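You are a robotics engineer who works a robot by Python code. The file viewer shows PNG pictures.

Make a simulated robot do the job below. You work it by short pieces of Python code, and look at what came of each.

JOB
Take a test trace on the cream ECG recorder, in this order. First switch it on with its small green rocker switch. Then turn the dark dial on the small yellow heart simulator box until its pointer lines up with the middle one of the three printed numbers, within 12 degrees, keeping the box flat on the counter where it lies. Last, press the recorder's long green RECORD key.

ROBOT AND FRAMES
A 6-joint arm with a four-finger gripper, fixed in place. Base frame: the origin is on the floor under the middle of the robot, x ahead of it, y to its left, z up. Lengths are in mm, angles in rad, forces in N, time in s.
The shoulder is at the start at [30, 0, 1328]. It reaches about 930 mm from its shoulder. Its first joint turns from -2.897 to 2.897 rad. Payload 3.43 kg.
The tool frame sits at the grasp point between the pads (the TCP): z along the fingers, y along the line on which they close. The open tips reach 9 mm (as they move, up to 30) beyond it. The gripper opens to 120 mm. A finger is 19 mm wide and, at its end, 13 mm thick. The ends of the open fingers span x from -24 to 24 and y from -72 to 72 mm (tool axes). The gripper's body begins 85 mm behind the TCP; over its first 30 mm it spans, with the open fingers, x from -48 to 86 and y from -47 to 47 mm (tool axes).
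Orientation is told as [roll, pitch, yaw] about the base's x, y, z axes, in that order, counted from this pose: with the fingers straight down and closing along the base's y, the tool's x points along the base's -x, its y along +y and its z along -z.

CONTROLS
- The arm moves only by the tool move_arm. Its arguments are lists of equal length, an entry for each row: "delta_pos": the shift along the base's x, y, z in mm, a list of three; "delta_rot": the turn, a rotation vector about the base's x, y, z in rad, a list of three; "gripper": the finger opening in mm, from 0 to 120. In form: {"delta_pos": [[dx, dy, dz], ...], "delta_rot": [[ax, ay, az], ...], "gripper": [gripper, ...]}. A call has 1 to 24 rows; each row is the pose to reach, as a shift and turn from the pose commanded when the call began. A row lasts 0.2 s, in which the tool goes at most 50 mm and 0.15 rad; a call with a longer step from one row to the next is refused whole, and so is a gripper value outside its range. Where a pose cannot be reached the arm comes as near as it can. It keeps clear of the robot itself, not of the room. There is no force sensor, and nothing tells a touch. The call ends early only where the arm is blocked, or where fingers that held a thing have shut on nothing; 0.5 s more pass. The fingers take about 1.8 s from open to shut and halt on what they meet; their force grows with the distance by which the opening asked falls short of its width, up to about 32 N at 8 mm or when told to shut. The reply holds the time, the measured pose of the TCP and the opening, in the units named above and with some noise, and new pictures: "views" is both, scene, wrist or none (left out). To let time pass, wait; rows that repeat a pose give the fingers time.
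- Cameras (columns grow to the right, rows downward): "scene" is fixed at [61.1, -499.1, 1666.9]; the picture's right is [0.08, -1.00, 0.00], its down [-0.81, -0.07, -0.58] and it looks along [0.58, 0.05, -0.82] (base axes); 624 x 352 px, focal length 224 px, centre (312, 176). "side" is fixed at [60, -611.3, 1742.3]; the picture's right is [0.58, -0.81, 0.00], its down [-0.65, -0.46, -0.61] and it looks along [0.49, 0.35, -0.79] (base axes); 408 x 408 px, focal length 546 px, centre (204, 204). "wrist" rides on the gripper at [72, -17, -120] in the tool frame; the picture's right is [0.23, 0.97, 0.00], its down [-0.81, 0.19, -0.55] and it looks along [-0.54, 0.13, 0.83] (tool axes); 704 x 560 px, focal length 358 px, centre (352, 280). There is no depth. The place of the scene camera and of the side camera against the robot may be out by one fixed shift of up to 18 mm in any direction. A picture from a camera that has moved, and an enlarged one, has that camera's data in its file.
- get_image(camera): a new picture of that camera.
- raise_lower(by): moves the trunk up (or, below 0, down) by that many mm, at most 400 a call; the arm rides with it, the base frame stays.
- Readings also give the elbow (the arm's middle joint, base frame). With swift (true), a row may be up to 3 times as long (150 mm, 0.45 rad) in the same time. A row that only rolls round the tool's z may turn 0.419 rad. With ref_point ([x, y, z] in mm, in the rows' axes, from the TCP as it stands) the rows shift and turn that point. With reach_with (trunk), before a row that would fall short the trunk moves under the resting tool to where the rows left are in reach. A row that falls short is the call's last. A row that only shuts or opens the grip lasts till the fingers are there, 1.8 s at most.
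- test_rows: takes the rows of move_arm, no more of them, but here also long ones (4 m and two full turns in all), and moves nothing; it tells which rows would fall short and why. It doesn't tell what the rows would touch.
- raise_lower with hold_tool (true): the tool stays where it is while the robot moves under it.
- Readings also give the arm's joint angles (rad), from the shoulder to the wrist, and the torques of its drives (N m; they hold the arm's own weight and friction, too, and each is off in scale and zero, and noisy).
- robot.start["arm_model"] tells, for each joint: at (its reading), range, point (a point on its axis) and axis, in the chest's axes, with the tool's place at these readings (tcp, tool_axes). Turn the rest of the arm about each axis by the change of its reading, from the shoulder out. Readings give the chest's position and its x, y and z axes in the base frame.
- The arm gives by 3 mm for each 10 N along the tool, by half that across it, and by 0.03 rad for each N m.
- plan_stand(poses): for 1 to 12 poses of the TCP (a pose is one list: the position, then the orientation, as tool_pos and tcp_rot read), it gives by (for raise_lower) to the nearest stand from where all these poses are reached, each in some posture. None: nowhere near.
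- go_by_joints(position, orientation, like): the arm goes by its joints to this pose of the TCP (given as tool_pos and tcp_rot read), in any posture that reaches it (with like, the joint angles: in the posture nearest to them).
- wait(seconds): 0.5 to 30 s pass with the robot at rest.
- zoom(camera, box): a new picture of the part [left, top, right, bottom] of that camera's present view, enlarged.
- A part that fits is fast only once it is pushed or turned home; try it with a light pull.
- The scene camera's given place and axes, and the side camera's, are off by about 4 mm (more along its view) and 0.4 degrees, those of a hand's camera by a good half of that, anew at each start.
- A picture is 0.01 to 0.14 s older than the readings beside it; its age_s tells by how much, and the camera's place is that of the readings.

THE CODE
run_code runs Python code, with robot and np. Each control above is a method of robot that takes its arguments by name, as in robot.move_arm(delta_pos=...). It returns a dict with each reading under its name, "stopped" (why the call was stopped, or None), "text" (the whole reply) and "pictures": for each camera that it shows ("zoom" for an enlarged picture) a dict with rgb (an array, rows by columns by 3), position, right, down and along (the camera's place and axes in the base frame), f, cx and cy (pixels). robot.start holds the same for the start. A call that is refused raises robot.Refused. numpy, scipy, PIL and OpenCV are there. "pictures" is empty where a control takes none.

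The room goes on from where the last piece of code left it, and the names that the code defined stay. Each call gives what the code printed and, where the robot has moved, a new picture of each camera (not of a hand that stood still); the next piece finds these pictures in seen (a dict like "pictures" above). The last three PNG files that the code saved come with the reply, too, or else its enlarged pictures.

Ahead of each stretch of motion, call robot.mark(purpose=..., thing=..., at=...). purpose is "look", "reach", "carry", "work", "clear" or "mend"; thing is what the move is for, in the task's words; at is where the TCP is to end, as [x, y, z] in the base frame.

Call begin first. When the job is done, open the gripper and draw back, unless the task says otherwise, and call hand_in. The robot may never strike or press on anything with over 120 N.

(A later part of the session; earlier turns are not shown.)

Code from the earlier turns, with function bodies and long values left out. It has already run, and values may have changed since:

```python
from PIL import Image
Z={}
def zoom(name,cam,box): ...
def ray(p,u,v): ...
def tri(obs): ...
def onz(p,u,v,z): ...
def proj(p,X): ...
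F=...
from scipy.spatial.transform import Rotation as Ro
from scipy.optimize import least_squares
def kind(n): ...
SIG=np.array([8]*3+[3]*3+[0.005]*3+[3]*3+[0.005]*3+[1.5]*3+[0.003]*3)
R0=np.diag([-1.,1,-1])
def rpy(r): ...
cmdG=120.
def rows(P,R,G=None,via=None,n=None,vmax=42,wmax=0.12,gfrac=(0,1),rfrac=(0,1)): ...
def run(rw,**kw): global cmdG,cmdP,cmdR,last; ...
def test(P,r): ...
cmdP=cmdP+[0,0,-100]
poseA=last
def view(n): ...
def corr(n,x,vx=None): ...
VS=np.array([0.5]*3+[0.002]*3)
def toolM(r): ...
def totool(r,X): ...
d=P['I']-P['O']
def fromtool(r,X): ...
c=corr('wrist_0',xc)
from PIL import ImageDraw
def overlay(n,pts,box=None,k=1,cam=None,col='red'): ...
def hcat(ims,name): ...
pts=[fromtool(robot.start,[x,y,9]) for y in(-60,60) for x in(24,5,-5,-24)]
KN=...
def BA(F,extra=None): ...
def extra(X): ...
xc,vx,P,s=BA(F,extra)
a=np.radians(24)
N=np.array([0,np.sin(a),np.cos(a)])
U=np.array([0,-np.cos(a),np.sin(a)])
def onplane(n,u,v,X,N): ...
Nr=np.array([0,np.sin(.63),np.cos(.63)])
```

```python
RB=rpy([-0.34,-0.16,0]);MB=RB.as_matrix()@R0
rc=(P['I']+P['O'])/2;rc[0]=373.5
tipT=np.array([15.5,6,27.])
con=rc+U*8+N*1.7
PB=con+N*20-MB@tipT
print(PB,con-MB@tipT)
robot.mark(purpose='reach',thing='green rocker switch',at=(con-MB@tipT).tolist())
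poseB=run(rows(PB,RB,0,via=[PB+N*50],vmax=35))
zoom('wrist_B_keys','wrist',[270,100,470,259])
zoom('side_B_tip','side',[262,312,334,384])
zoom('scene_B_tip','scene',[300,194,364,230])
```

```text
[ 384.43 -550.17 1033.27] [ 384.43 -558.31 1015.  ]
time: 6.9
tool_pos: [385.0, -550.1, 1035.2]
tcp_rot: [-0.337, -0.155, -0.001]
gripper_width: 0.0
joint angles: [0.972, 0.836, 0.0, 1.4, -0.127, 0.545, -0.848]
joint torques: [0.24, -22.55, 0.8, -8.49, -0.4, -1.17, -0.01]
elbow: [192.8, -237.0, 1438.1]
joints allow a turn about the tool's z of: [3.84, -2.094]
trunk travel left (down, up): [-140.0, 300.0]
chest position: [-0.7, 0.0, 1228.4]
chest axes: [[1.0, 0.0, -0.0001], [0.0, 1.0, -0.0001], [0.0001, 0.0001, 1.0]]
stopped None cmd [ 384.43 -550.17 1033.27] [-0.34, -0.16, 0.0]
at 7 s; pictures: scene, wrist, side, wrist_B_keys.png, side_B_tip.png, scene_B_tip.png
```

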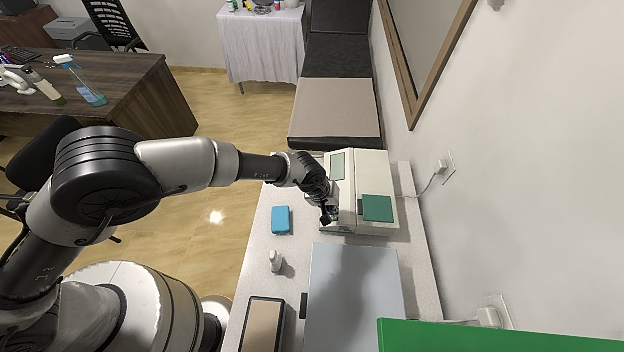

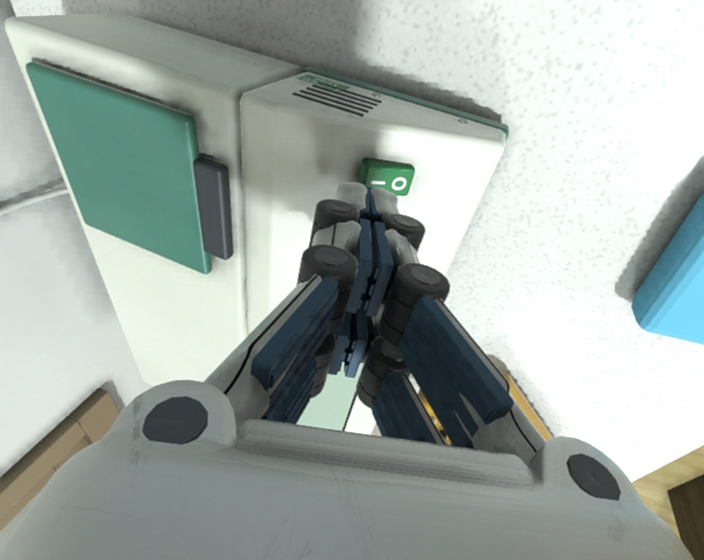

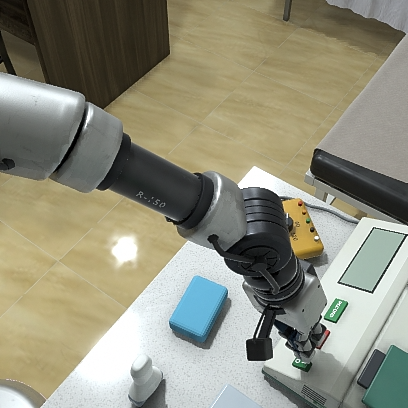

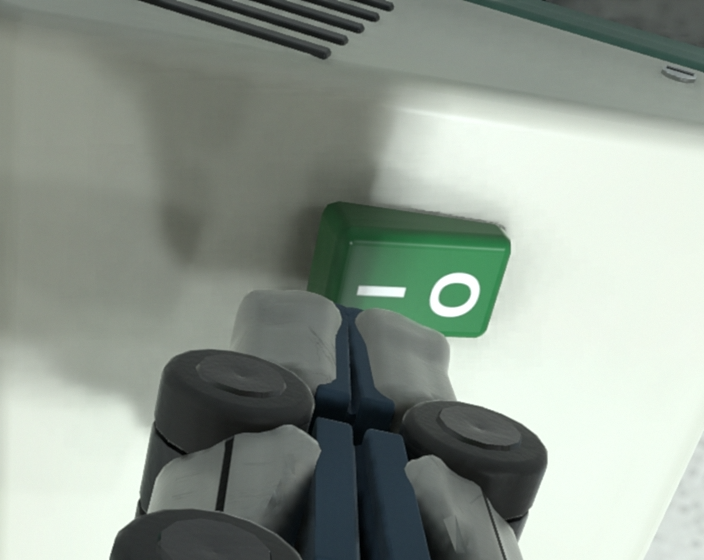

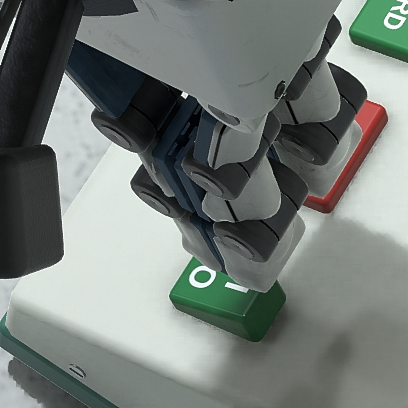

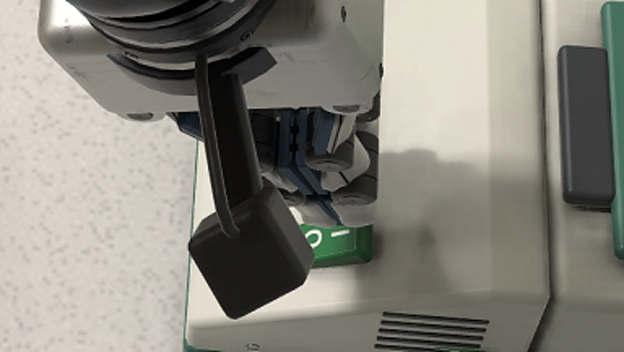

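```python
print(proj(corr('wrist_B_keys',xc),P['I']),proj(corr('wrist_B_keys',xc),P['O']))
F['I']+=[('wrist_B_keys',381,291.5)];F['O']+=[('wrist_B_keys',454.5,295)]
F['tipB']=[('wrist_B_keys',348,307.5),('side_B_tip',226,275),('scene_B_tip',341,225)]
F['screw']=[('wrist_B_keys',680,73),('side_B_tip',77,370),('scene_B_tip',253,347)]
def extra(X):
    t=totool(poseA,X['tipA']);t2=totool(poseB,X['tipB'])
    return [t[1]/0.5,(t[0]-23.7)/0.5,(t[2]-25.5)/2,*((t-t2)/0.7),(X['white'][2]-X['green'][2])/0.3,(X['rec'][2]-X['stop'][2])/0.3,(X['scr_nl'][2]-X['scr_fl'][2])/1]
xc,vx,P,s=BA(F,extra)
print(xc/SIG,s.cost)
for k in P:print(k,P[k])
print(totool(poseB,P['tipB']),totool(poseB,P['I']),totool(poseB,P['O']))
for i in range(3):
    g=robot.get_image(camera='wrist');print(g['text'][:200],g['pictures']['wrist']['position'])
print(Z['wrist_B_keys']['position'],totool(poseB,Z['wrist_B_keys']['position']),totool(poseA,Z['wrist_A_keys']['position']),totool(robot.start,Z['wrist_0']['position']))
```

```text
[381.57 296.28] [455.06 299.79]
[-1.08 -0.84  0.46 -1.   -0.74  1.06  0.1   0.8   0.36  0.56  0.41 -0.83
 -0.16 -0.84  0.11 -0.54  0.21  0.51 -0.06 -0.49  0.56] 12.311295828661205
white [ 596.93 -465.43  950.83]
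black [ 609.48 -450.11  951.14]
green [ 622.37 -434.83  950.82]
ptr_tip [ 601.44 -401.98  968.13]
ptr_in [ 592.73 -406.8   968.9 ]
0of120 [ 577.2  -434.86  944.8 ]
rec [ 478.43 -557.6   978.2 ]
stop [ 423.98 -557.82  978.2 ]
O [ 373.73 -550.73  977.41]
I [ 373.66 -559.7   983.79]
lb_corner [ 277.51 -491.76 1008.32]
ctr_corner [ 710.88 -266.98  903.63]
scr_nl [ 529.99 -536.96  963.68]
scr_nr [ 529.81 -592.76  988.39]
scr_fl [ 665.46 -536.43  963.74]
rec_nl [ 351.77 -509.17  946.01]
rec_ridge [ 346.38 -609.16 1000.53]
tipA [ 378.14 -443.27 1104.28]
tipB [ 364.78 -557.97 1008.7 ]
screw [ 347.44 -533.3   941.74]
[24.06  0.18 24.37] [19.13  7.14 49.46] [20.05 17.7  52.46]
taken [ 295.8 -526.9 1141.6]
taken [ 295.8 -526.9 1141.6]
taken [ 295.8 -526.9 1141.6]
[ 295.8 -526.9 1141.6] [  71.73  -17.5  -119.85] [  72.06  -17.01 -121.16] [  71.06  -17.03 -119.91]
at 7 s; pictures: none, as the robot has not moved
```

```python
def line(d,steps,G=None):
    return dict(delta_pos=[(np.array(d)*s).tolist() for s in steps],delta_rot=[[0,0,0]]*len(steps),gripper=[cmdG if G is None else G]*len(steps))
robot.mark(purpose='work',thing='green rocker switch',at=(cmdP-N*26).tolist())
poseC=run(line(-N,[6,13,18,21.5,24,26]))
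zoom('wrist_C_keys','wrist',[270,100,470,259])
zoom('side_C_tip','side',[262,322,334,394])
zoom('side_C_rec','side',[268,208,408,348])
```

```text
time: 8.4
tool_pos: [385.2, -560.3, 1013.3]
tcp_rot: [-0.345, -0.155, 0.0]
gripper_width: 0.0
joint angles: [0.983, 0.894, 0.0, 1.363, -0.133, 0.518, -0.853]
joint torques: [-0.46, -18.7, 1.59, -5.27, -0.03, -0.23, -0.02]
elbow: [197.7, -249.5, 1420.9]
joints allow a turn about the tool's z of: [3.84, -2.094]
trunk travel left (down, up): [-140.0, 300.0]
chest position: [-1.1, -0.1, 1228.5]
chest axes: [[1.0, 0.0, 0.0003], [0.0, 1.0, 0.0], [-0.0003, 0.0, 1.0]]
stopped None cmd [ 384.43 -560.75 1009.52] [-0.34, -0.16, 0.0]
at 8 s; pictures: scene, wrist, side, wrist_C_keys.png, side_C_tip.png, side_C_rec.png
```

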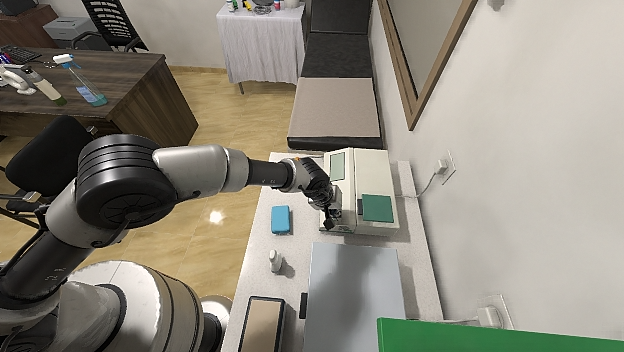

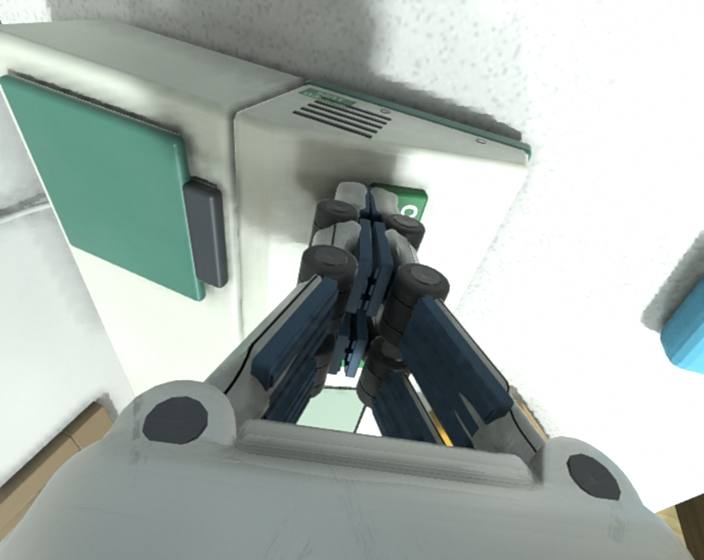

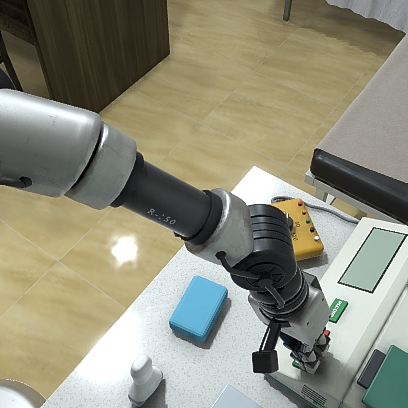

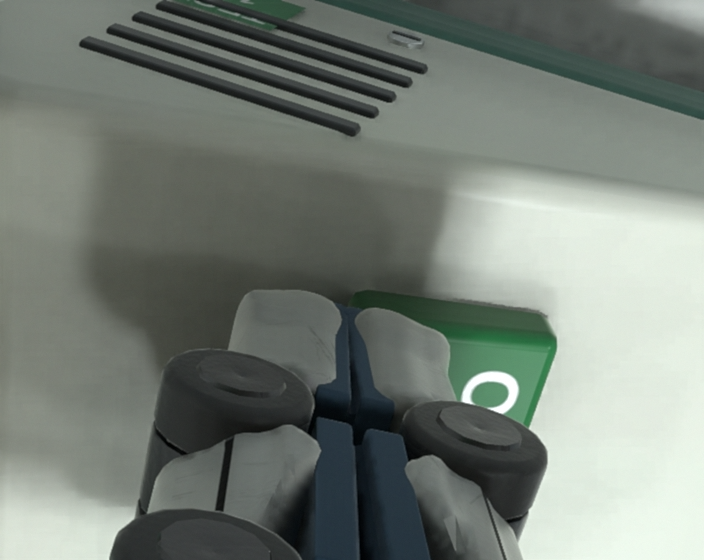

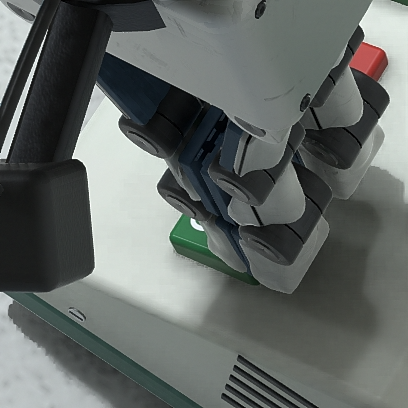

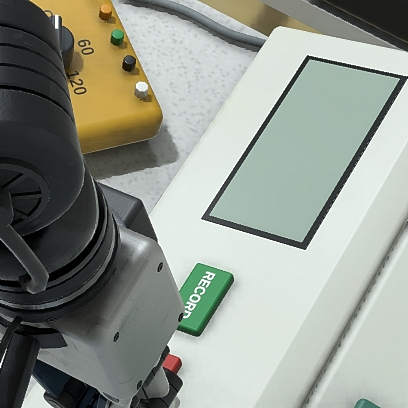

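```python
zoom('side_C_rock','side',[284,346,320,382])
hcat([Image.fromarray(Z['side_rock']['rgb']).resize((816,816),Image.BICUBIC),Image.fromarray(Z['side_C_rock']['rgb']).resize((816,816),Image.BICUBIC)],'a.png')
c=corr('side_rock',xc)
for t in [36,30,24,18,12,6]:
    u=np.array([0,-np.cos(np.radians(t)),np.sin(np.radians(t))]);q=np.array([366,-555,980.])
    d=proj(c,q+u*10)-proj(c,q-u*10);print(t,np.degrees(np.arctan2(d[1],d[0])))
print(proj(corr('wrist_C_keys',xc),P['O']))
```

```text
36 16.961512837224856
30 20.28239466649946
24 23.220802788646324
18 25.88091478643558
12 28.341689538561333
6 30.66541724696934
[495.62 399.41]
at 8 s; pictures: side_C_rock.png, a.png
```

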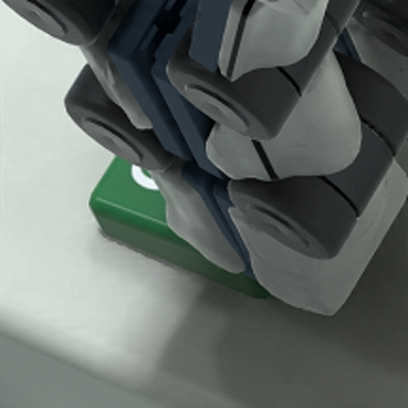

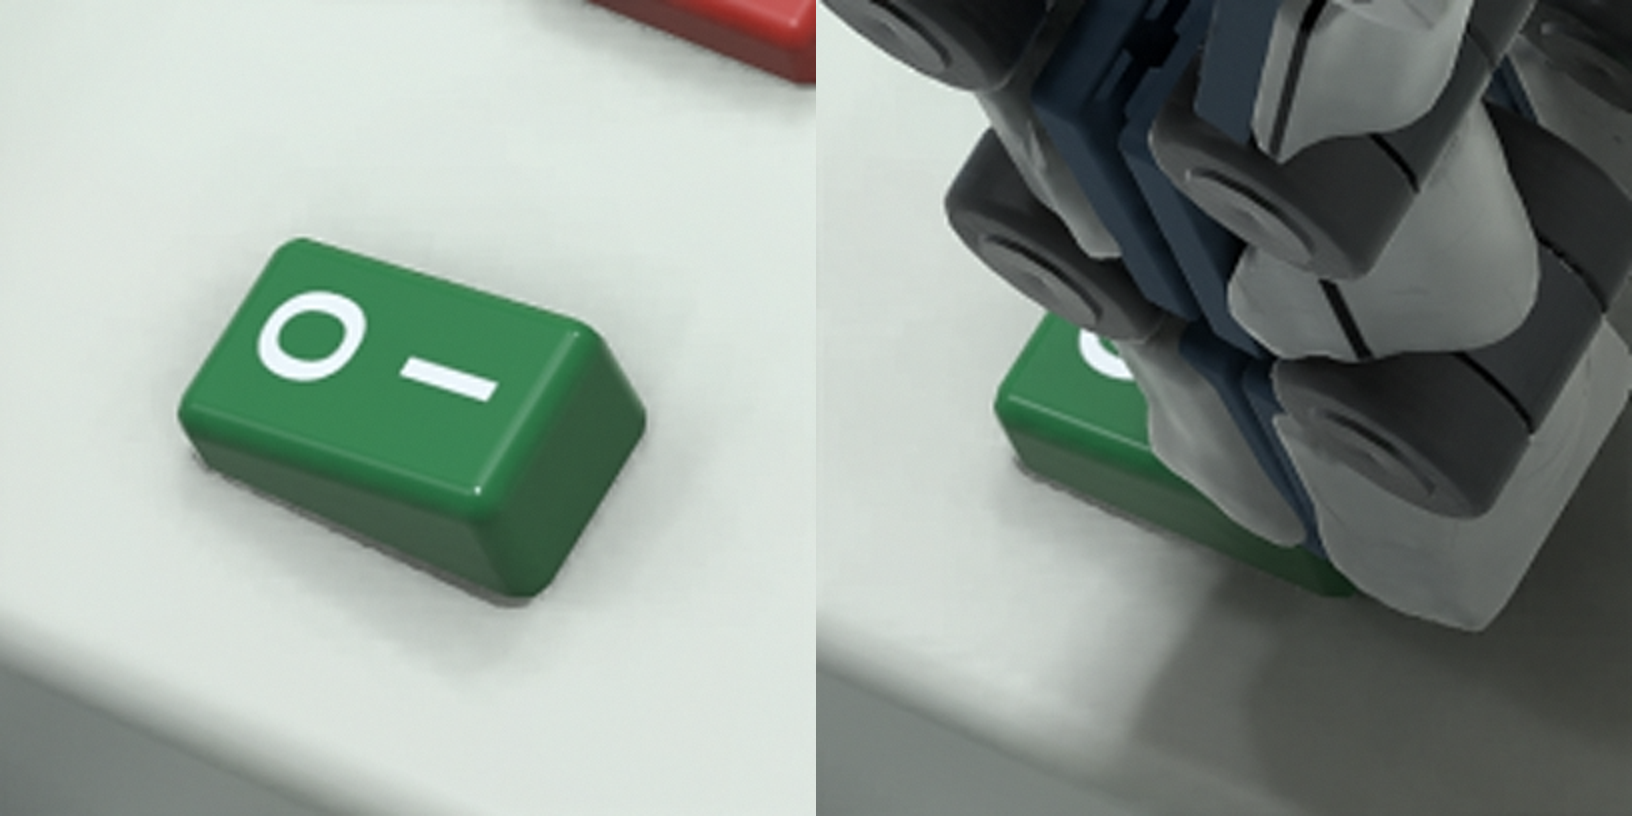

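```python
d=-N*3.5+U*1.2
robot.mark(purpose='work',thing='green rocker switch',at=(cmdP+d).tolist())
poseD=run(line(d,[0.4,0.75,1]))
zoom('wrist_D_keys','wrist',[270,100,470,259])
zoom('side_D_rock','side',[284,346,320,382])
hcat([Image.fromarray(Z['side_C_rock']['rgb']).resize((816,816),Image.BICUBIC),Image.fromarray(Z['side_D_rock']['rgb']).resize((816,816),Image.BICUBIC)],'a.png')
```

```text
time: 9.2
tool_pos: [384.7, -565.5, 1010.2]
tcp_rot: [-0.345, -0.153, 0.002]
gripper_width: 0.0
joint angles: [0.984, 0.906, 0.0, 1.346, -0.131, 0.524, -0.859]
joint torques: [0.04, -18.97, 0.75, -6.07, -0.03, -0.53, -0.12]
elbow: [197.5, -250.9, 1419.5]
joints allow a turn about the tool's z of: [3.84, -2.094]
trunk travel left (down, up): [-140.0, 300.0]
chest position: [-1.1, 0.2, 1228.5]
chest axes: [[1.0, 0.0, 0.0003], [0.0, 1.0, -0.0003], [-0.0003, 0.0003, 1.0]]
stopped None cmd [ 384.43 -563.27 1006.81] [-0.34, -0.16, 0.0]
at 9 s; pictures: scene, wrist, side, wrist_D_keys.png, side_D_rock.png, a.png
```

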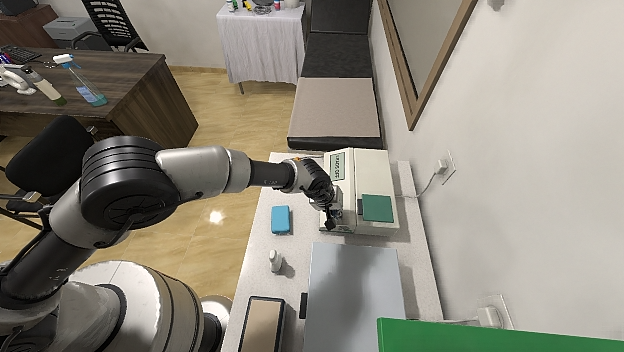

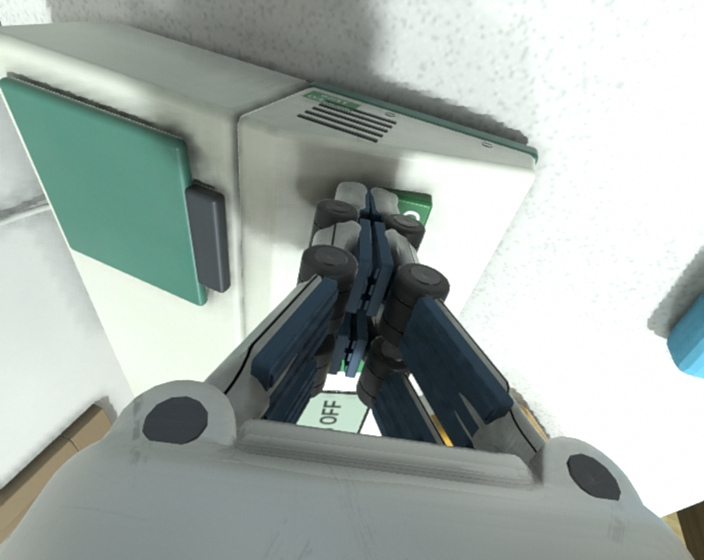

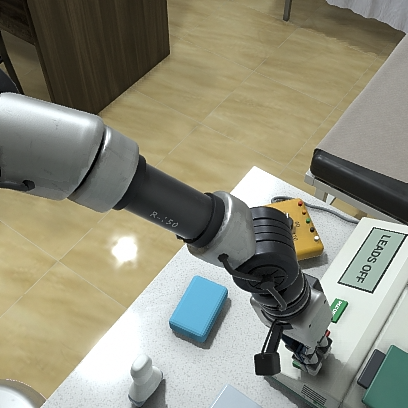

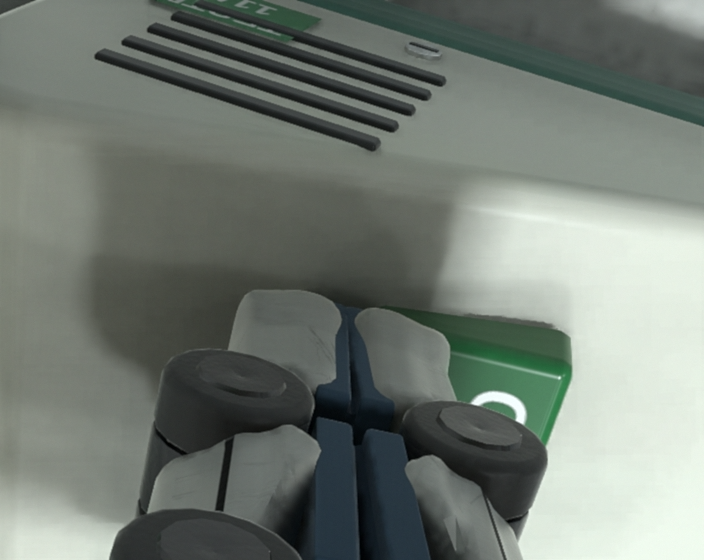

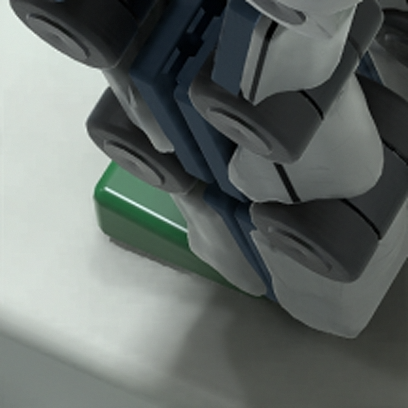

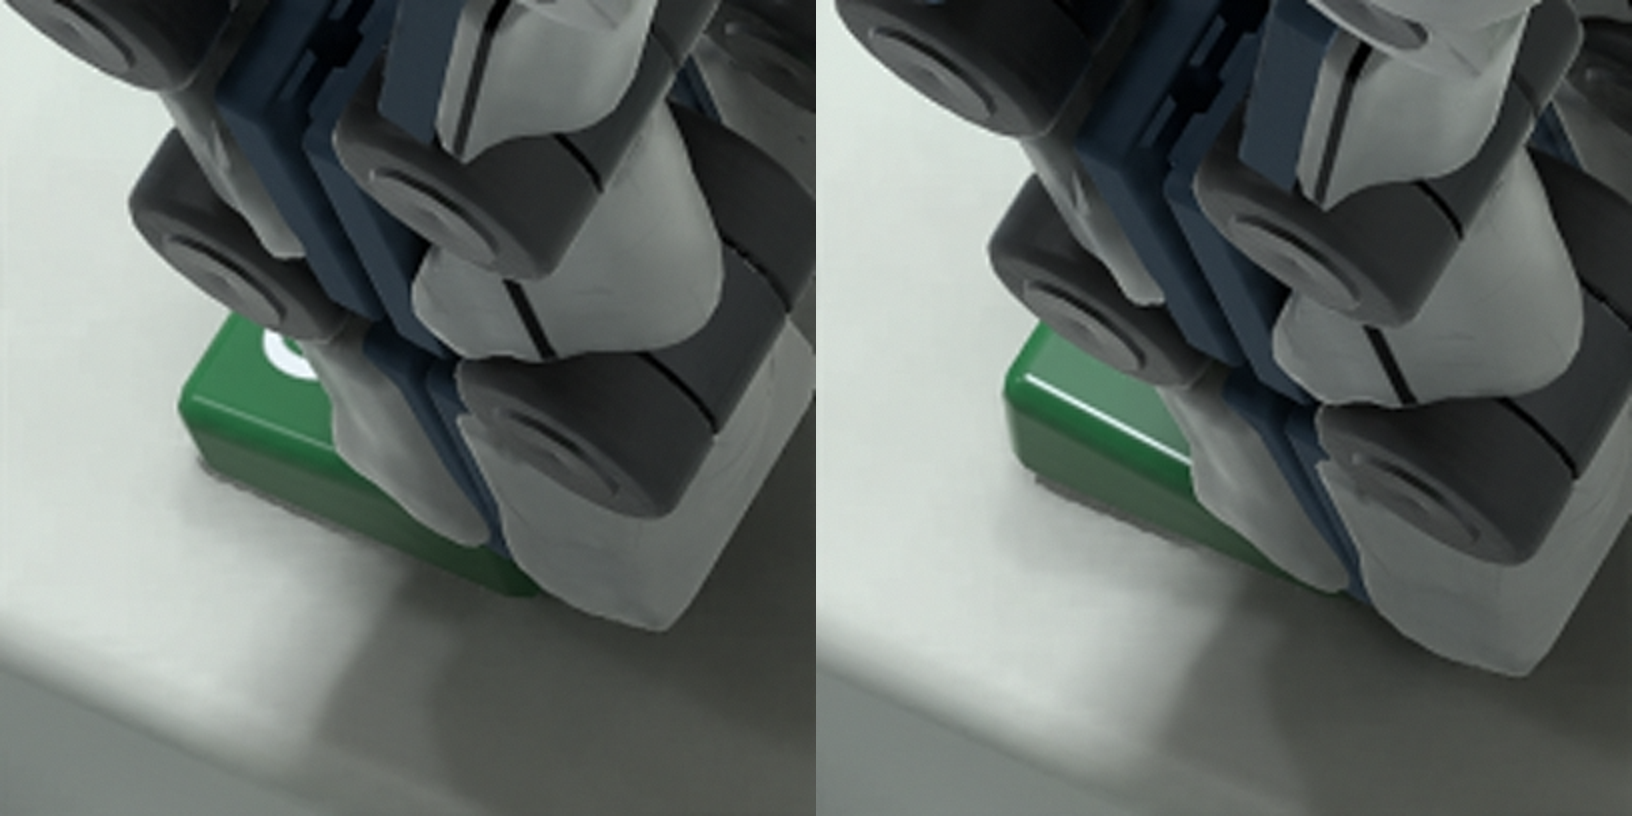

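```python
zb=P['0of120'][2];zt=968.6
def oz(n,u,v,z):return onz(corr(n,xc,vx),u,v,z)
print('ridge ends',oz('side_box',191,118,zt),oz('side_box',189,178,zt),oz('wrist_box',321,435,zt),oz('wrist_box',252,336,zt))
L60=oz('side_box',242.5,175,zb);L120=oz('side_box',225,237,zb);print(L60,oz('scene_box',329,147,zb),L120,oz('scene_box',342,199,zb))
dc=(oz('wrist_box',321,435,zt)+oz('wrist_box',252,336,zt))/2;print(dc)
def circ(c,r,z,n=24):return [np.array([c[0]+r*np.cos(t),c[1]+r*np.sin(t),z]) for t in np.arange(n)*2*np.pi/n]
pts=circ(dc,13.3,zb)+circ(dc,11.7,zb+16)+[dc]
hcat([overlay('side_box',pts,(120,90,280,270),3.5),overlay('scene_box',pts,(235,100,370,230),4),overlay('wrist_box',pts,(220,280,430,470),3)],'a.png')
for n,L in [('60',L60),('120',L120),('ptr',P['ptr_tip']),('green',P['green'])]:print(n,np.degrees(np.arctan2(*(L-dc)[[1,0]])),np.linalg.norm((L-dc)[:2]))
```

```text
ridge ends [ 601.52 -401.77  968.6 ] [ 579.15 -414.04  968.6 ] [ 601.58 -401.61  968.6 ] [ 580.09 -414.09  968.6 ]
[ 607.29 -422.44  944.8 ] [ 607.4  -421.99  944.8 ] [ 580.94 -430.52  944.8 ] [ 580.79 -430.28  944.8 ]
[ 590.84 -407.85  968.6 ]
60 -41.56380374356936 21.989342874508377
120 -113.58071278826071 24.74228916811975
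ptr 28.973857180021973 12.120806077864625
green -40.551829448133894 41.50374582616862
at 9 s; pictures: a.png
```

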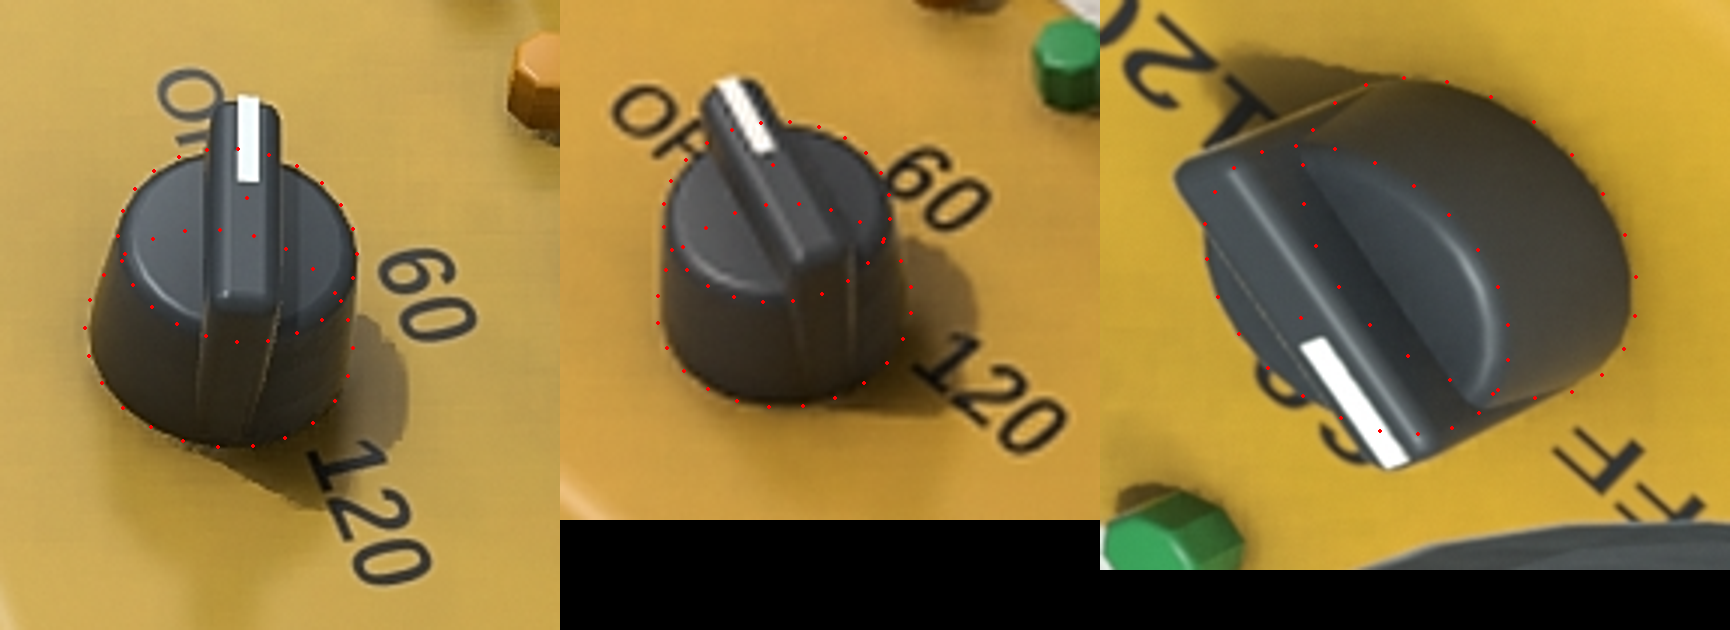

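```python
dc=np.array([590.7,-407.8,zb])
RE=rpy([0,-0.14,0.09]);ME=RE.as_matrix()@R0
PG=dc+[0,0,6.5]-ME@[0,0,30]+RE.apply([0.6,0,0])
PE=PG-ME[:,2]*42
rw=rows(PE,RE,40,via=[cmdP+N*90,PE-ME[:,2]*55+[-20,-10,0]],gfrac=(0.3,0.85),rfrac=(0.1,0.95),vmax=38)
print(len(rw['gripper']),robot.test_rows(**rw)['text'],test(PG,RE),test(PG+[2,4,0],rpy([0,-0.14,0.09-1.25])))
print(np.array(rw['delta_pos'])+cmdP)
robot.mark(purpose='reach',thing='dark dial on the yellow heart simulator box',at=PG.tolist())
poseE=run(rw)
zoom('wrist_E_box','wrist',[260,100,480,275])
zoom('side_E_keys','side',[275,290,365,380])
zoom('side_E_box','side',[240,180,330,270])
```

```text
12 every row is in reach every row is in reach every row is in reach
[[ 384.65 -560.84 1011.91]
 [ 387.63 -553.   1025.06]
 [ 397.78 -539.05 1041.05]
 [ 416.42 -520.45 1054.39]
 [ 441.33 -499.57 1062.74]
 [ 469.65 -478.28 1065.94]
 [ 498.83 -457.97 1064.45]
 [ 526.55 -439.86 1058.81]
 [ 550.52 -425.13 1049.67]
 [ 568.43 -414.93 1038.22]
 [ 578.45 -409.85 1027.42]
 [ 581.29 -408.65 1022.68]]
time: 12.0
tool_pos: [582.7, -408.8, 1024.3]
tcp_rot: [-0.001, -0.136, 0.088]
gripper_width: 40.1
joint angles: [0.672, 1.166, 0.0, 0.716, 0.101, 1.161, -0.794]
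joint torques: [1.1, -26.34, 1.05, -8.18, 0.04, -0.44, -0.08]
elbow: [295.3, -209.2, 1333.5]
joints allow a turn about the tool's z of: [3.665, -2.094]
trunk travel left (down, up): [-140.0, 300.0]
chest position: [-0.7, -0.1, 1228.4]
chest axes: [[1.0, 0.0, -0.0001], [0.0, 1.0, 0.0], [0.0001, 0.0, 1.0]]
stopped None cmd [ 581.29 -408.65 1022.68] [0.0, -0.14, 0.09]
at 12 s; pictures: scene, wrist, side, wrist_E_box.png, side_E_keys.png, side_E_box.png
```

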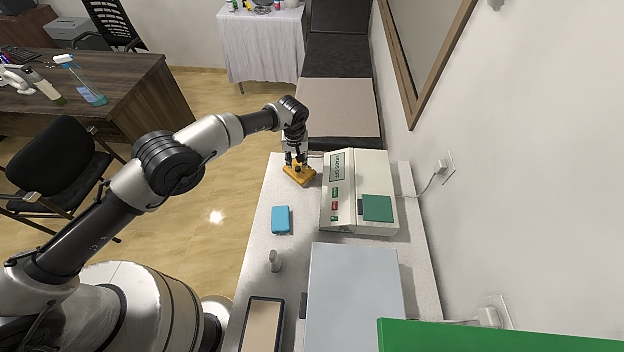

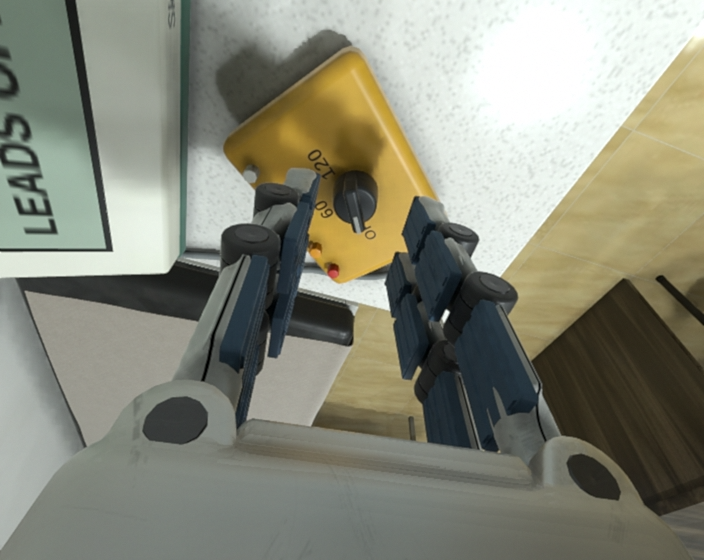

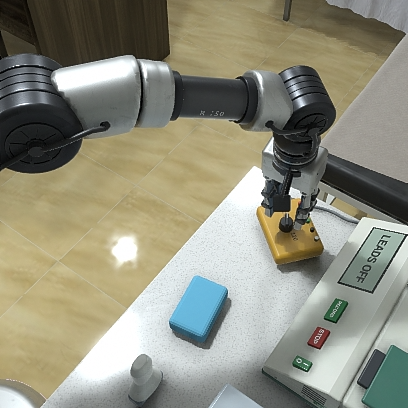

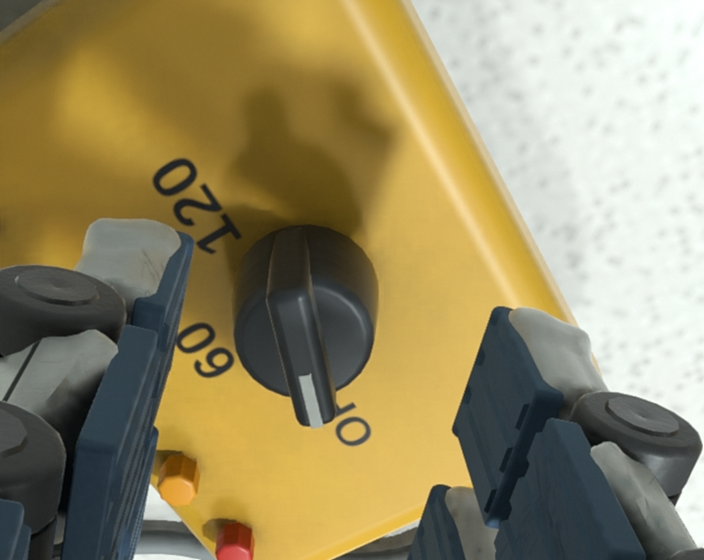

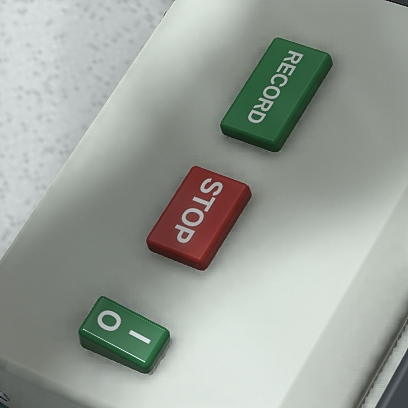

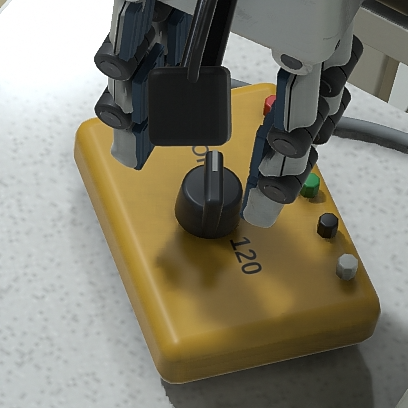

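```python
c=corr('wrist_E_box',xc)
print([proj(c,P[k]) for k in['ptr_tip','ptr_in','0of120']])
F['ptr_tip']+=[('wrist_E_box',316.5,426.5)];F['ptr_in']+=[('wrist_E_box',305.5,376)];F['0of120']+=[('wrist_E_box',175,177)]
F['Ooff']=[('wrist_E_box',353,431.5),('side_box',174,117.5),('scene_box',256.5,128)]
xc,vx,P,s=BA(F,extra)
print(xc/SIG,s.cost,vx['E'])
for k in ['ptr_tip','ptr_in','0of120','Ooff','rec']:print(k,P[k])
zb=(P['0of120'][2]+P['Ooff'][2])/2;zt=(P['ptr_tip'][2]+P['ptr_in'][2])/2
dc=np.r_[P['ptr_tip'][:2]-12.2*np.array([np.cos(.512),np.sin(.512)]),zb];print(dc,zt)
pts=circ(dc,13.,zb)+circ(dc,11.5,zb+15.5)+[np.r_[dc[:2],zt]]
overlay('wrist_E_box',pts,(130,140,560,500),2).save('a.png')
c=corr('wrist_E_box',xc)
print('cam in tool',totool(poseE,Z['wrist_E_box']['position']))
for u,v,y in[(193,236,-20),(495,307,20),(452,432,20),(432,486,20)]:
    o,d=ray(c,u,v);o=totool(poseE,o);d=toolM(poseE).T@d
    print([o+d*(z-o[2])/d[2] for z in(24,26,28)])
print(totool(poseE,dc+[0,0,6.5]))
```

```text
[array([313.04, 427.85]), array([302.16, 380.86]), array([177.29, 182.79])]
[-1.08 -0.87  0.49 -1.03 -0.68  1.07  0.08  0.76  0.28  0.58  0.35 -0.83
 -0.18 -1.04 -0.11 -0.36  0.31  0.5   0.25 -1.06  0.73] 14.840960483124586 [ 0.    0.12  0.15 -0.    0.    0.  ]
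ptr_tip [ 599.44 -402.07  970.75]
ptr_in [ 590.64 -406.95  971.24]
0of120 [ 575.48 -435.27  947.06]
Ooff [ 613.89 -390.14  946.18]
rec [ 477.96 -557.49  978.84]
[ 588.8  -408.05  946.62] 970.9950873953984
cam in tool [  74.19  -16.89 -120.35]
[array([ 27.4 , -20.18,  24.  ]), array([ 26.76, -20.22,  26.  ]), array([ 26.13, -20.26,  28.  ])]
[array([27.18, 19.87, 24.  ]), array([26.54, 20.38, 26.  ]), array([25.9, 20.9, 28. ])]
[array([ 8.62, 19.82, 24.  ]), array([ 7.72, 20.33, 26.  ]), array([ 6.82, 20.85, 28.  ])]
[array([-0.24, 19.6 , 24.  ]), array([-1.26, 20.11, 26.  ]), array([-2.28, 20.62, 28.  ])]
[ 3.56  0.28 71.36]
at 12 s; pictures: a.png
```

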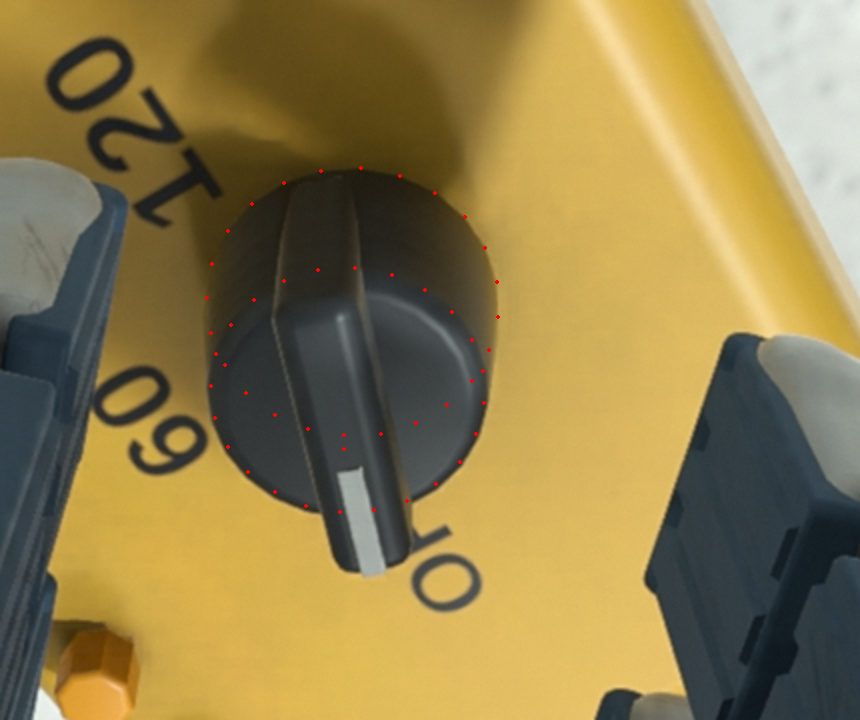

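```python
pairs=[(robot.start,'wrist_0'),(poseA,'wrist_A_keys'),(poseB,'wrist_B_keys'),(poseC,'wrist_C_keys'),(poseD,'wrist_D_keys'),(poseE,'wrist_E_box')]
def camM(p):return np.array([p['right'],p['down'],p['along']]).T
Rs=Ro.from_matrix([toolM(r).T@camM(Z[n]) for r,n in pairs]);Rct=Rs.mean()
ts=np.array([totool(r,Z[n]['position']) for r,n in pairs]);print(ts,(Rs*Rct.inv()).as_rotvec()*1000)
tct=np.array([72,-17,-120.])
def camtool(p):
    M=camM(p)@Rct.as_matrix().T
    return {'tool_pos':np.array(p['position'])-M@tct,'tcp_rot':Ro.from_matrix(M@R0).as_euler('xyz')}
for r,n in pairs:
    t=camtool(Z[n]);print(n,t['tool_pos'],t['tcp_rot'].round(3).tolist(),r['tool_pos'])
tE=camtool(Z['wrist_E_box'])
for u,v,y in[(193,236,-20),(495,307,20),(452,432,20),(432,486,20)]:
    o,d=ray(c,u,v);o=totool(tE,o);d=toolM(tE).T@d
    print([o+d*(z-o[2])/d[2] for z in(24,26,28)])
print(totool(tE,dc+[0,0,6.5]))
cs=corr('side_E_box',xc)
for u,v,a,b in [(193,236,243,217),(495,307,140,170)]:
    X,e=tri([(c,u,v),(cs,a,b)]);print(totool(tE,X),e)
```

```text
[[  71.06  -17.03 -119.91]
 [  72.06  -17.01 -121.16]
 [  71.73  -17.5  -119.85]
 [  73.1   -18.7  -119.74]
 [  71.23  -16.15 -121.45]
 [  74.19  -16.89 -120.35]] [[ 2.87  0.85 -0.11]
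 [-1.75 -1.39 -0.6 ]
 [-1.24  2.11  0.43]
 [-0.26 -0.74 -1.71]
 [-1.24 -0.42  1.07]
 [ 1.62 -0.41  0.91]]
wrist_0 [ 471.03 -107.07 1294.8 ] [-0.001, -0.0, -0.001] [470.2, -106.7, 1295.0]
wrist_A_keys [ 399.68 -434.22 1130.42] [-0.359, -0.097, 0.002] [399.7, -434.9, 1129.3]
wrist_B_keys [ 385.05 -550.55 1035.07] [-0.336, -0.153, -0.002] [385.0, -550.1, 1035.2]
wrist_C_keys [ 384.11 -561.82 1013.46] [-0.345, -0.155, 0.002] [385.2, -560.3, 1013.3]
wrist_D_keys [ 385.37 -564.12 1011.41] [-0.344, -0.154, 0.001] [384.7, -565.5, 1010.2]
wrist_E_box [ 580.57 -409.14 1024.36] [-0.002, -0.136, 0.087] [582.7, -408.8, 1024.3]
[array([ 25.39, -20.  ,  24.  ]), array([ 24.75, -20.04,  26.  ]), array([ 24.12, -20.08,  28.  ])]
[array([25.18, 19.96, 24.  ]), array([24.54, 20.48, 26.  ]), array([23.9, 21. , 28. ])]
[array([ 6.66, 19.93, 24.  ]), array([ 5.77, 20.44, 26.  ]), array([ 4.87, 20.96, 28.  ])]
[array([-2.17, 19.71, 24.  ]), array([-3.19, 20.23, 26.  ]), array([-4.21, 20.74, 28.  ])]
[ 1.47  0.55 71.7 ]
[ 23.   -20.58  29.9 ] [0.7, 0.7]
[24.69 20.36 25.53] [0.0, 0.0]
at 12 s; pictures: none, as the robot has not moved
```

```python
d=toolM(tE)@[0.6,0.15,41.7]
robot.mark(purpose='reach',thing='dark dial on the yellow heart simulator box',at=(cmdP+d).tolist())
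rw=line(d,[0.15,0.42,0.7,0.9,1,1]);rw['gripper']=[40,40,40,36,32,17]
poseF=run(rw)
zoom('wrist_F_box','wrist',[260,130,480,305])
zoom('side_F_box','side',[240,180,330,270])
t=camtool(Z['wrist_F_box']);print(t,totool(t,dc+[0,0,6.5]))
print(proj(corr('wrist_F_box',xc),P['0of120']))
```

```text
time: 14.5
tool_pos: [587.3, -408.1, 981.1]
tcp_rot: [-0.002, -0.138, 0.088]
gripper_width: 23.2
joint angles: [0.665, 1.248, 0.0, 0.679, 0.103, 1.115, -0.792]
joint torques: [1.02, -25.95, 1.16, -8.22, 0.02, -0.41, -0.1]
elbow: [302.7, -215.4, 1302.7]
joints allow a turn about the tool's z of: [3.665, -2.094]
trunk travel left (down, up): [-140.0, 300.0]
chest position: [-0.8, -0.1, 1228.4]
chest axes: [[1.0, 0.0, 0.0], [0.0, 1.0, 0.0], [0.0, 0.0, 1.0]]
stopped None cmd [ 586.34 -408.16  981.28] [0.0, -0.14, 0.09]
{'tool_pos': array([ 588.16, -407.31,  981.12]), 'tcp_rot': array([-0.  , -0.14,  0.09])} [ 3.26 -0.73 27.82]
[140.24 153.37]
at 15 s; pictures: scene, wrist, side, wrist_F_box.png, side_F_box.png
```

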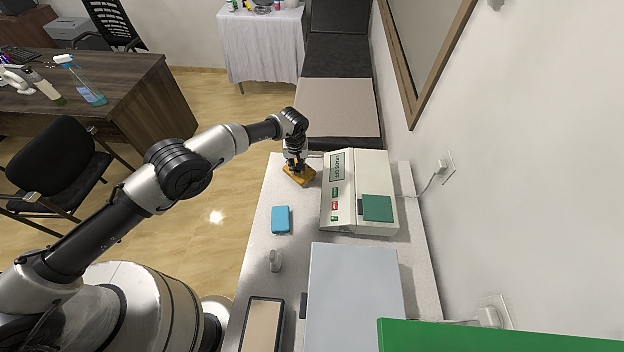

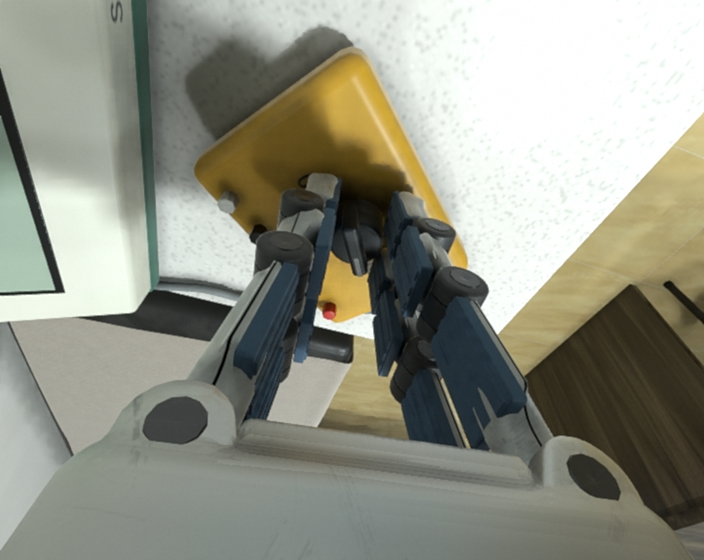

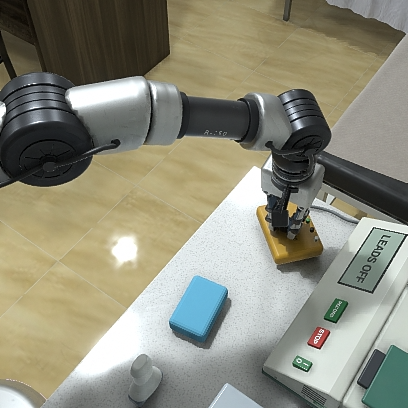

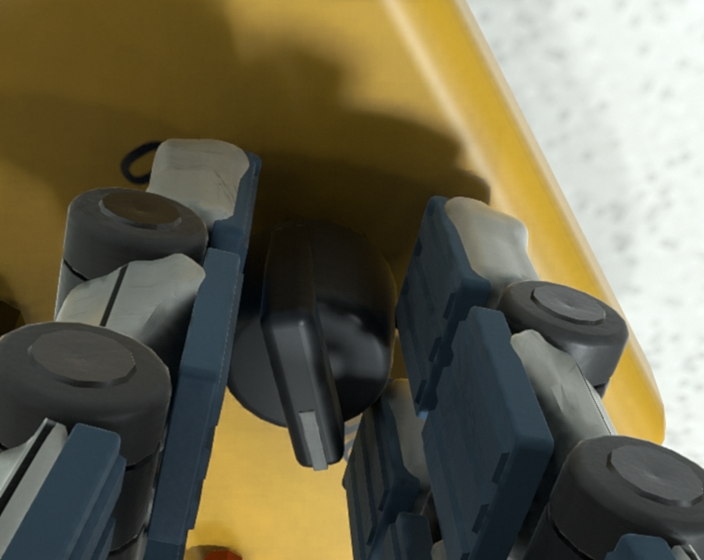

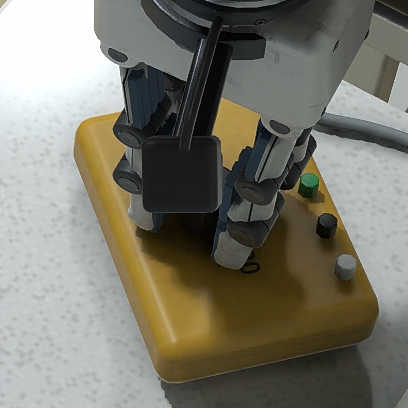

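```python
c=corr('wrist_F_box',xc);tF=camtool(Z['wrist_F_box'])
for z in (zt-2,zt-1,zt):
    a_=onz(c,321,469,z);b_=onz(c,307,412,z);u=(a_-b_)/np.linalg.norm(a_-b_)
    print(z,a_-12.2*u,a_-12.2*u-tF['tool_pos'],np.degrees(np.arctan2(u[1],u[0])),np.linalg.norm(a_-b_))
Z['wrist_F_full']=seen['wrist']
print(proj(corr('wrist_F_full',xc),P['white']))
pts=circ(dc+[1.5,0.7,0],13.,zb-1)+circ(dc+[1.5,0.7,0],11.5,zb+14.5)
overlay('wrist_F_box',pts,(100,120,560,500),2).save('a.png')
n=14;ang=-np.radians(70.5)
rwT=dict(delta_pos=[[0,0,0]]*n,delta_rot=[[0,0,ang*(3*(i/n)**2-2*(i/n)**3)] for i in range(1,n+1)],gripper=[17]*n)
print(robot.test_rows(**rwT,ref_point=[2.5,0.3,-28])['text'])
```

```text
968.9950873953984 [ 591.35 -406.37  969.  ] [  3.2    0.94 -12.13] 29.38429373726856 10.16493185778023
969.9950873953984 [ 590.54 -406.63  970.  ] [  2.38   0.68 -11.13] 29.38429373726863 10.080901142358668
970.9950873953984 [ 589.72 -406.89  971.  ] [  1.56   0.42 -10.13] 29.38429373726874 9.996870426936978
[223.88 203.18]
every row is in reach
at 15 s; pictures: scene, wrist, side, a.png
```

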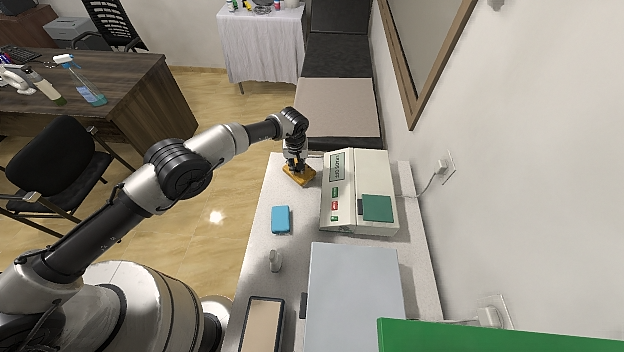

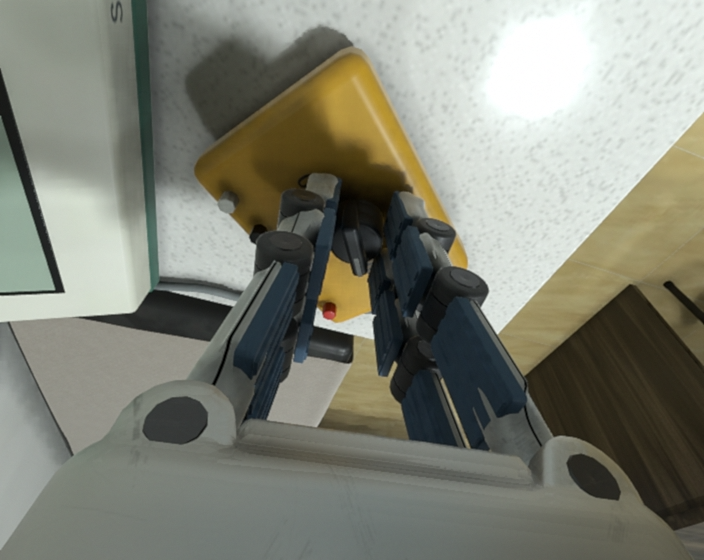

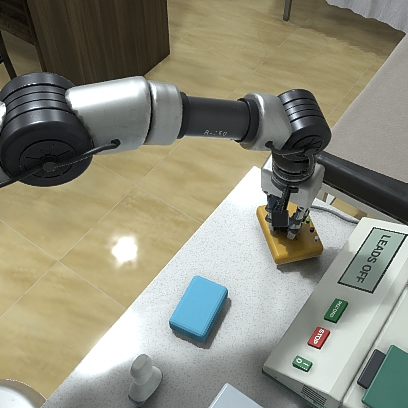

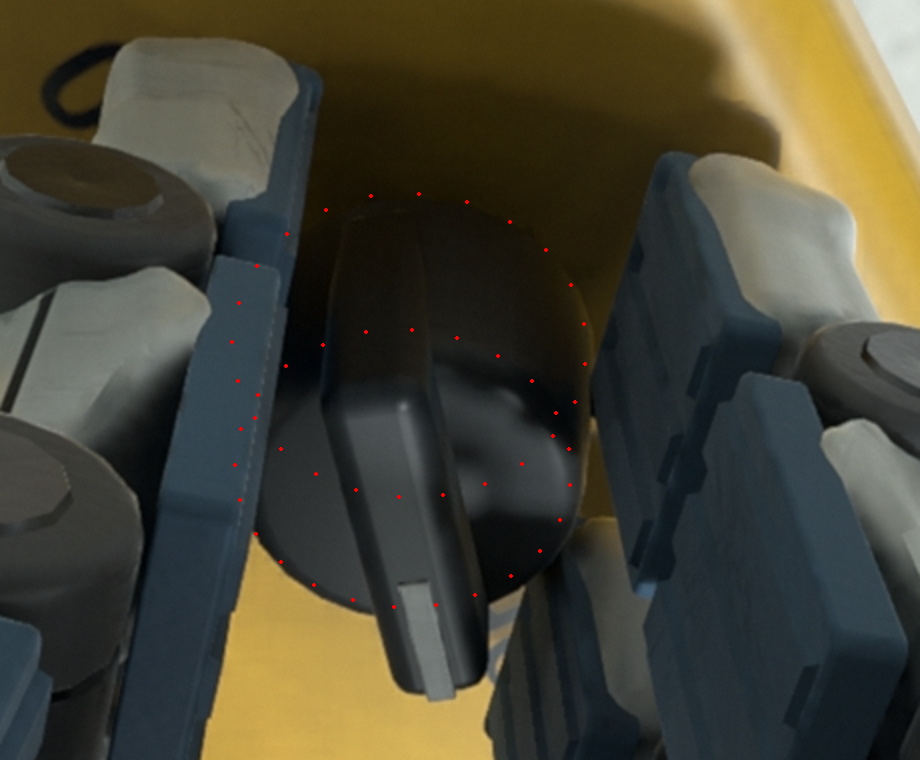

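```python
axisP=cmdP+[2.6,0.7,-28]
def turn(deg,n):
    dp=[];dr=[]
    for i in range(1,n+1):
        u=i/n;s=0.5*u+0.5*(3*u*u-2*u**3);R=Ro.from_rotvec([0,0,np.radians(deg)*s])
        dp.append((axisP+R.apply(cmdP-axisP)-cmdP).tolist());dr.append(R.as_rotvec().tolist())
    return dict(delta_pos=dp,delta_rot=dr,gripper=[cmdG]*n)
robot.mark(purpose='work',thing='dark dial on the yellow heart simulator box',at=[587.4,-405.2,981.3])
poseG=run(turn(-20,4))
zoom('wrist_G_box','wrist',[170,40,520,318])
zoom('side_G_box','side',[240,180,330,270])
hcat([Image.fromarray(Z[k]['rgb']) for k in['side_F_box','side_G_box']],'a.png')
```

```text
time: 16.1
tool_pos: [586.8, -407.1, 979.9]
tcp_rot: [-0.001, -0.134, -0.258]
gripper_width: 23.2
joint angles: [0.649, 1.206, 0.0, 0.766, 0.058, 1.045, -0.419]
joint torques: [0.44, -27.27, 1.01, -9.22, 0.02, -0.87, -0.2]
elbow: [302.4, -206.9, 1319.1]
joints allow a turn about the tool's z of: [3.316, -2.443]
trunk travel left (down, up): [-140.0, 300.0]
chest position: [-0.7, -0.2, 1228.4]
chest axes: [[1.0, 0.0, -0.0001], [0.0, 1.0, 0.0001], [0.0001, -0.0001, 1.0]]
stopped None cmd [ 586.26 -407.23  981.28] [0.0, -0.14, -0.259]
at 16 s; pictures: scene, wrist, side, wrist_G_box.png, side_G_box.png, a.png
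```

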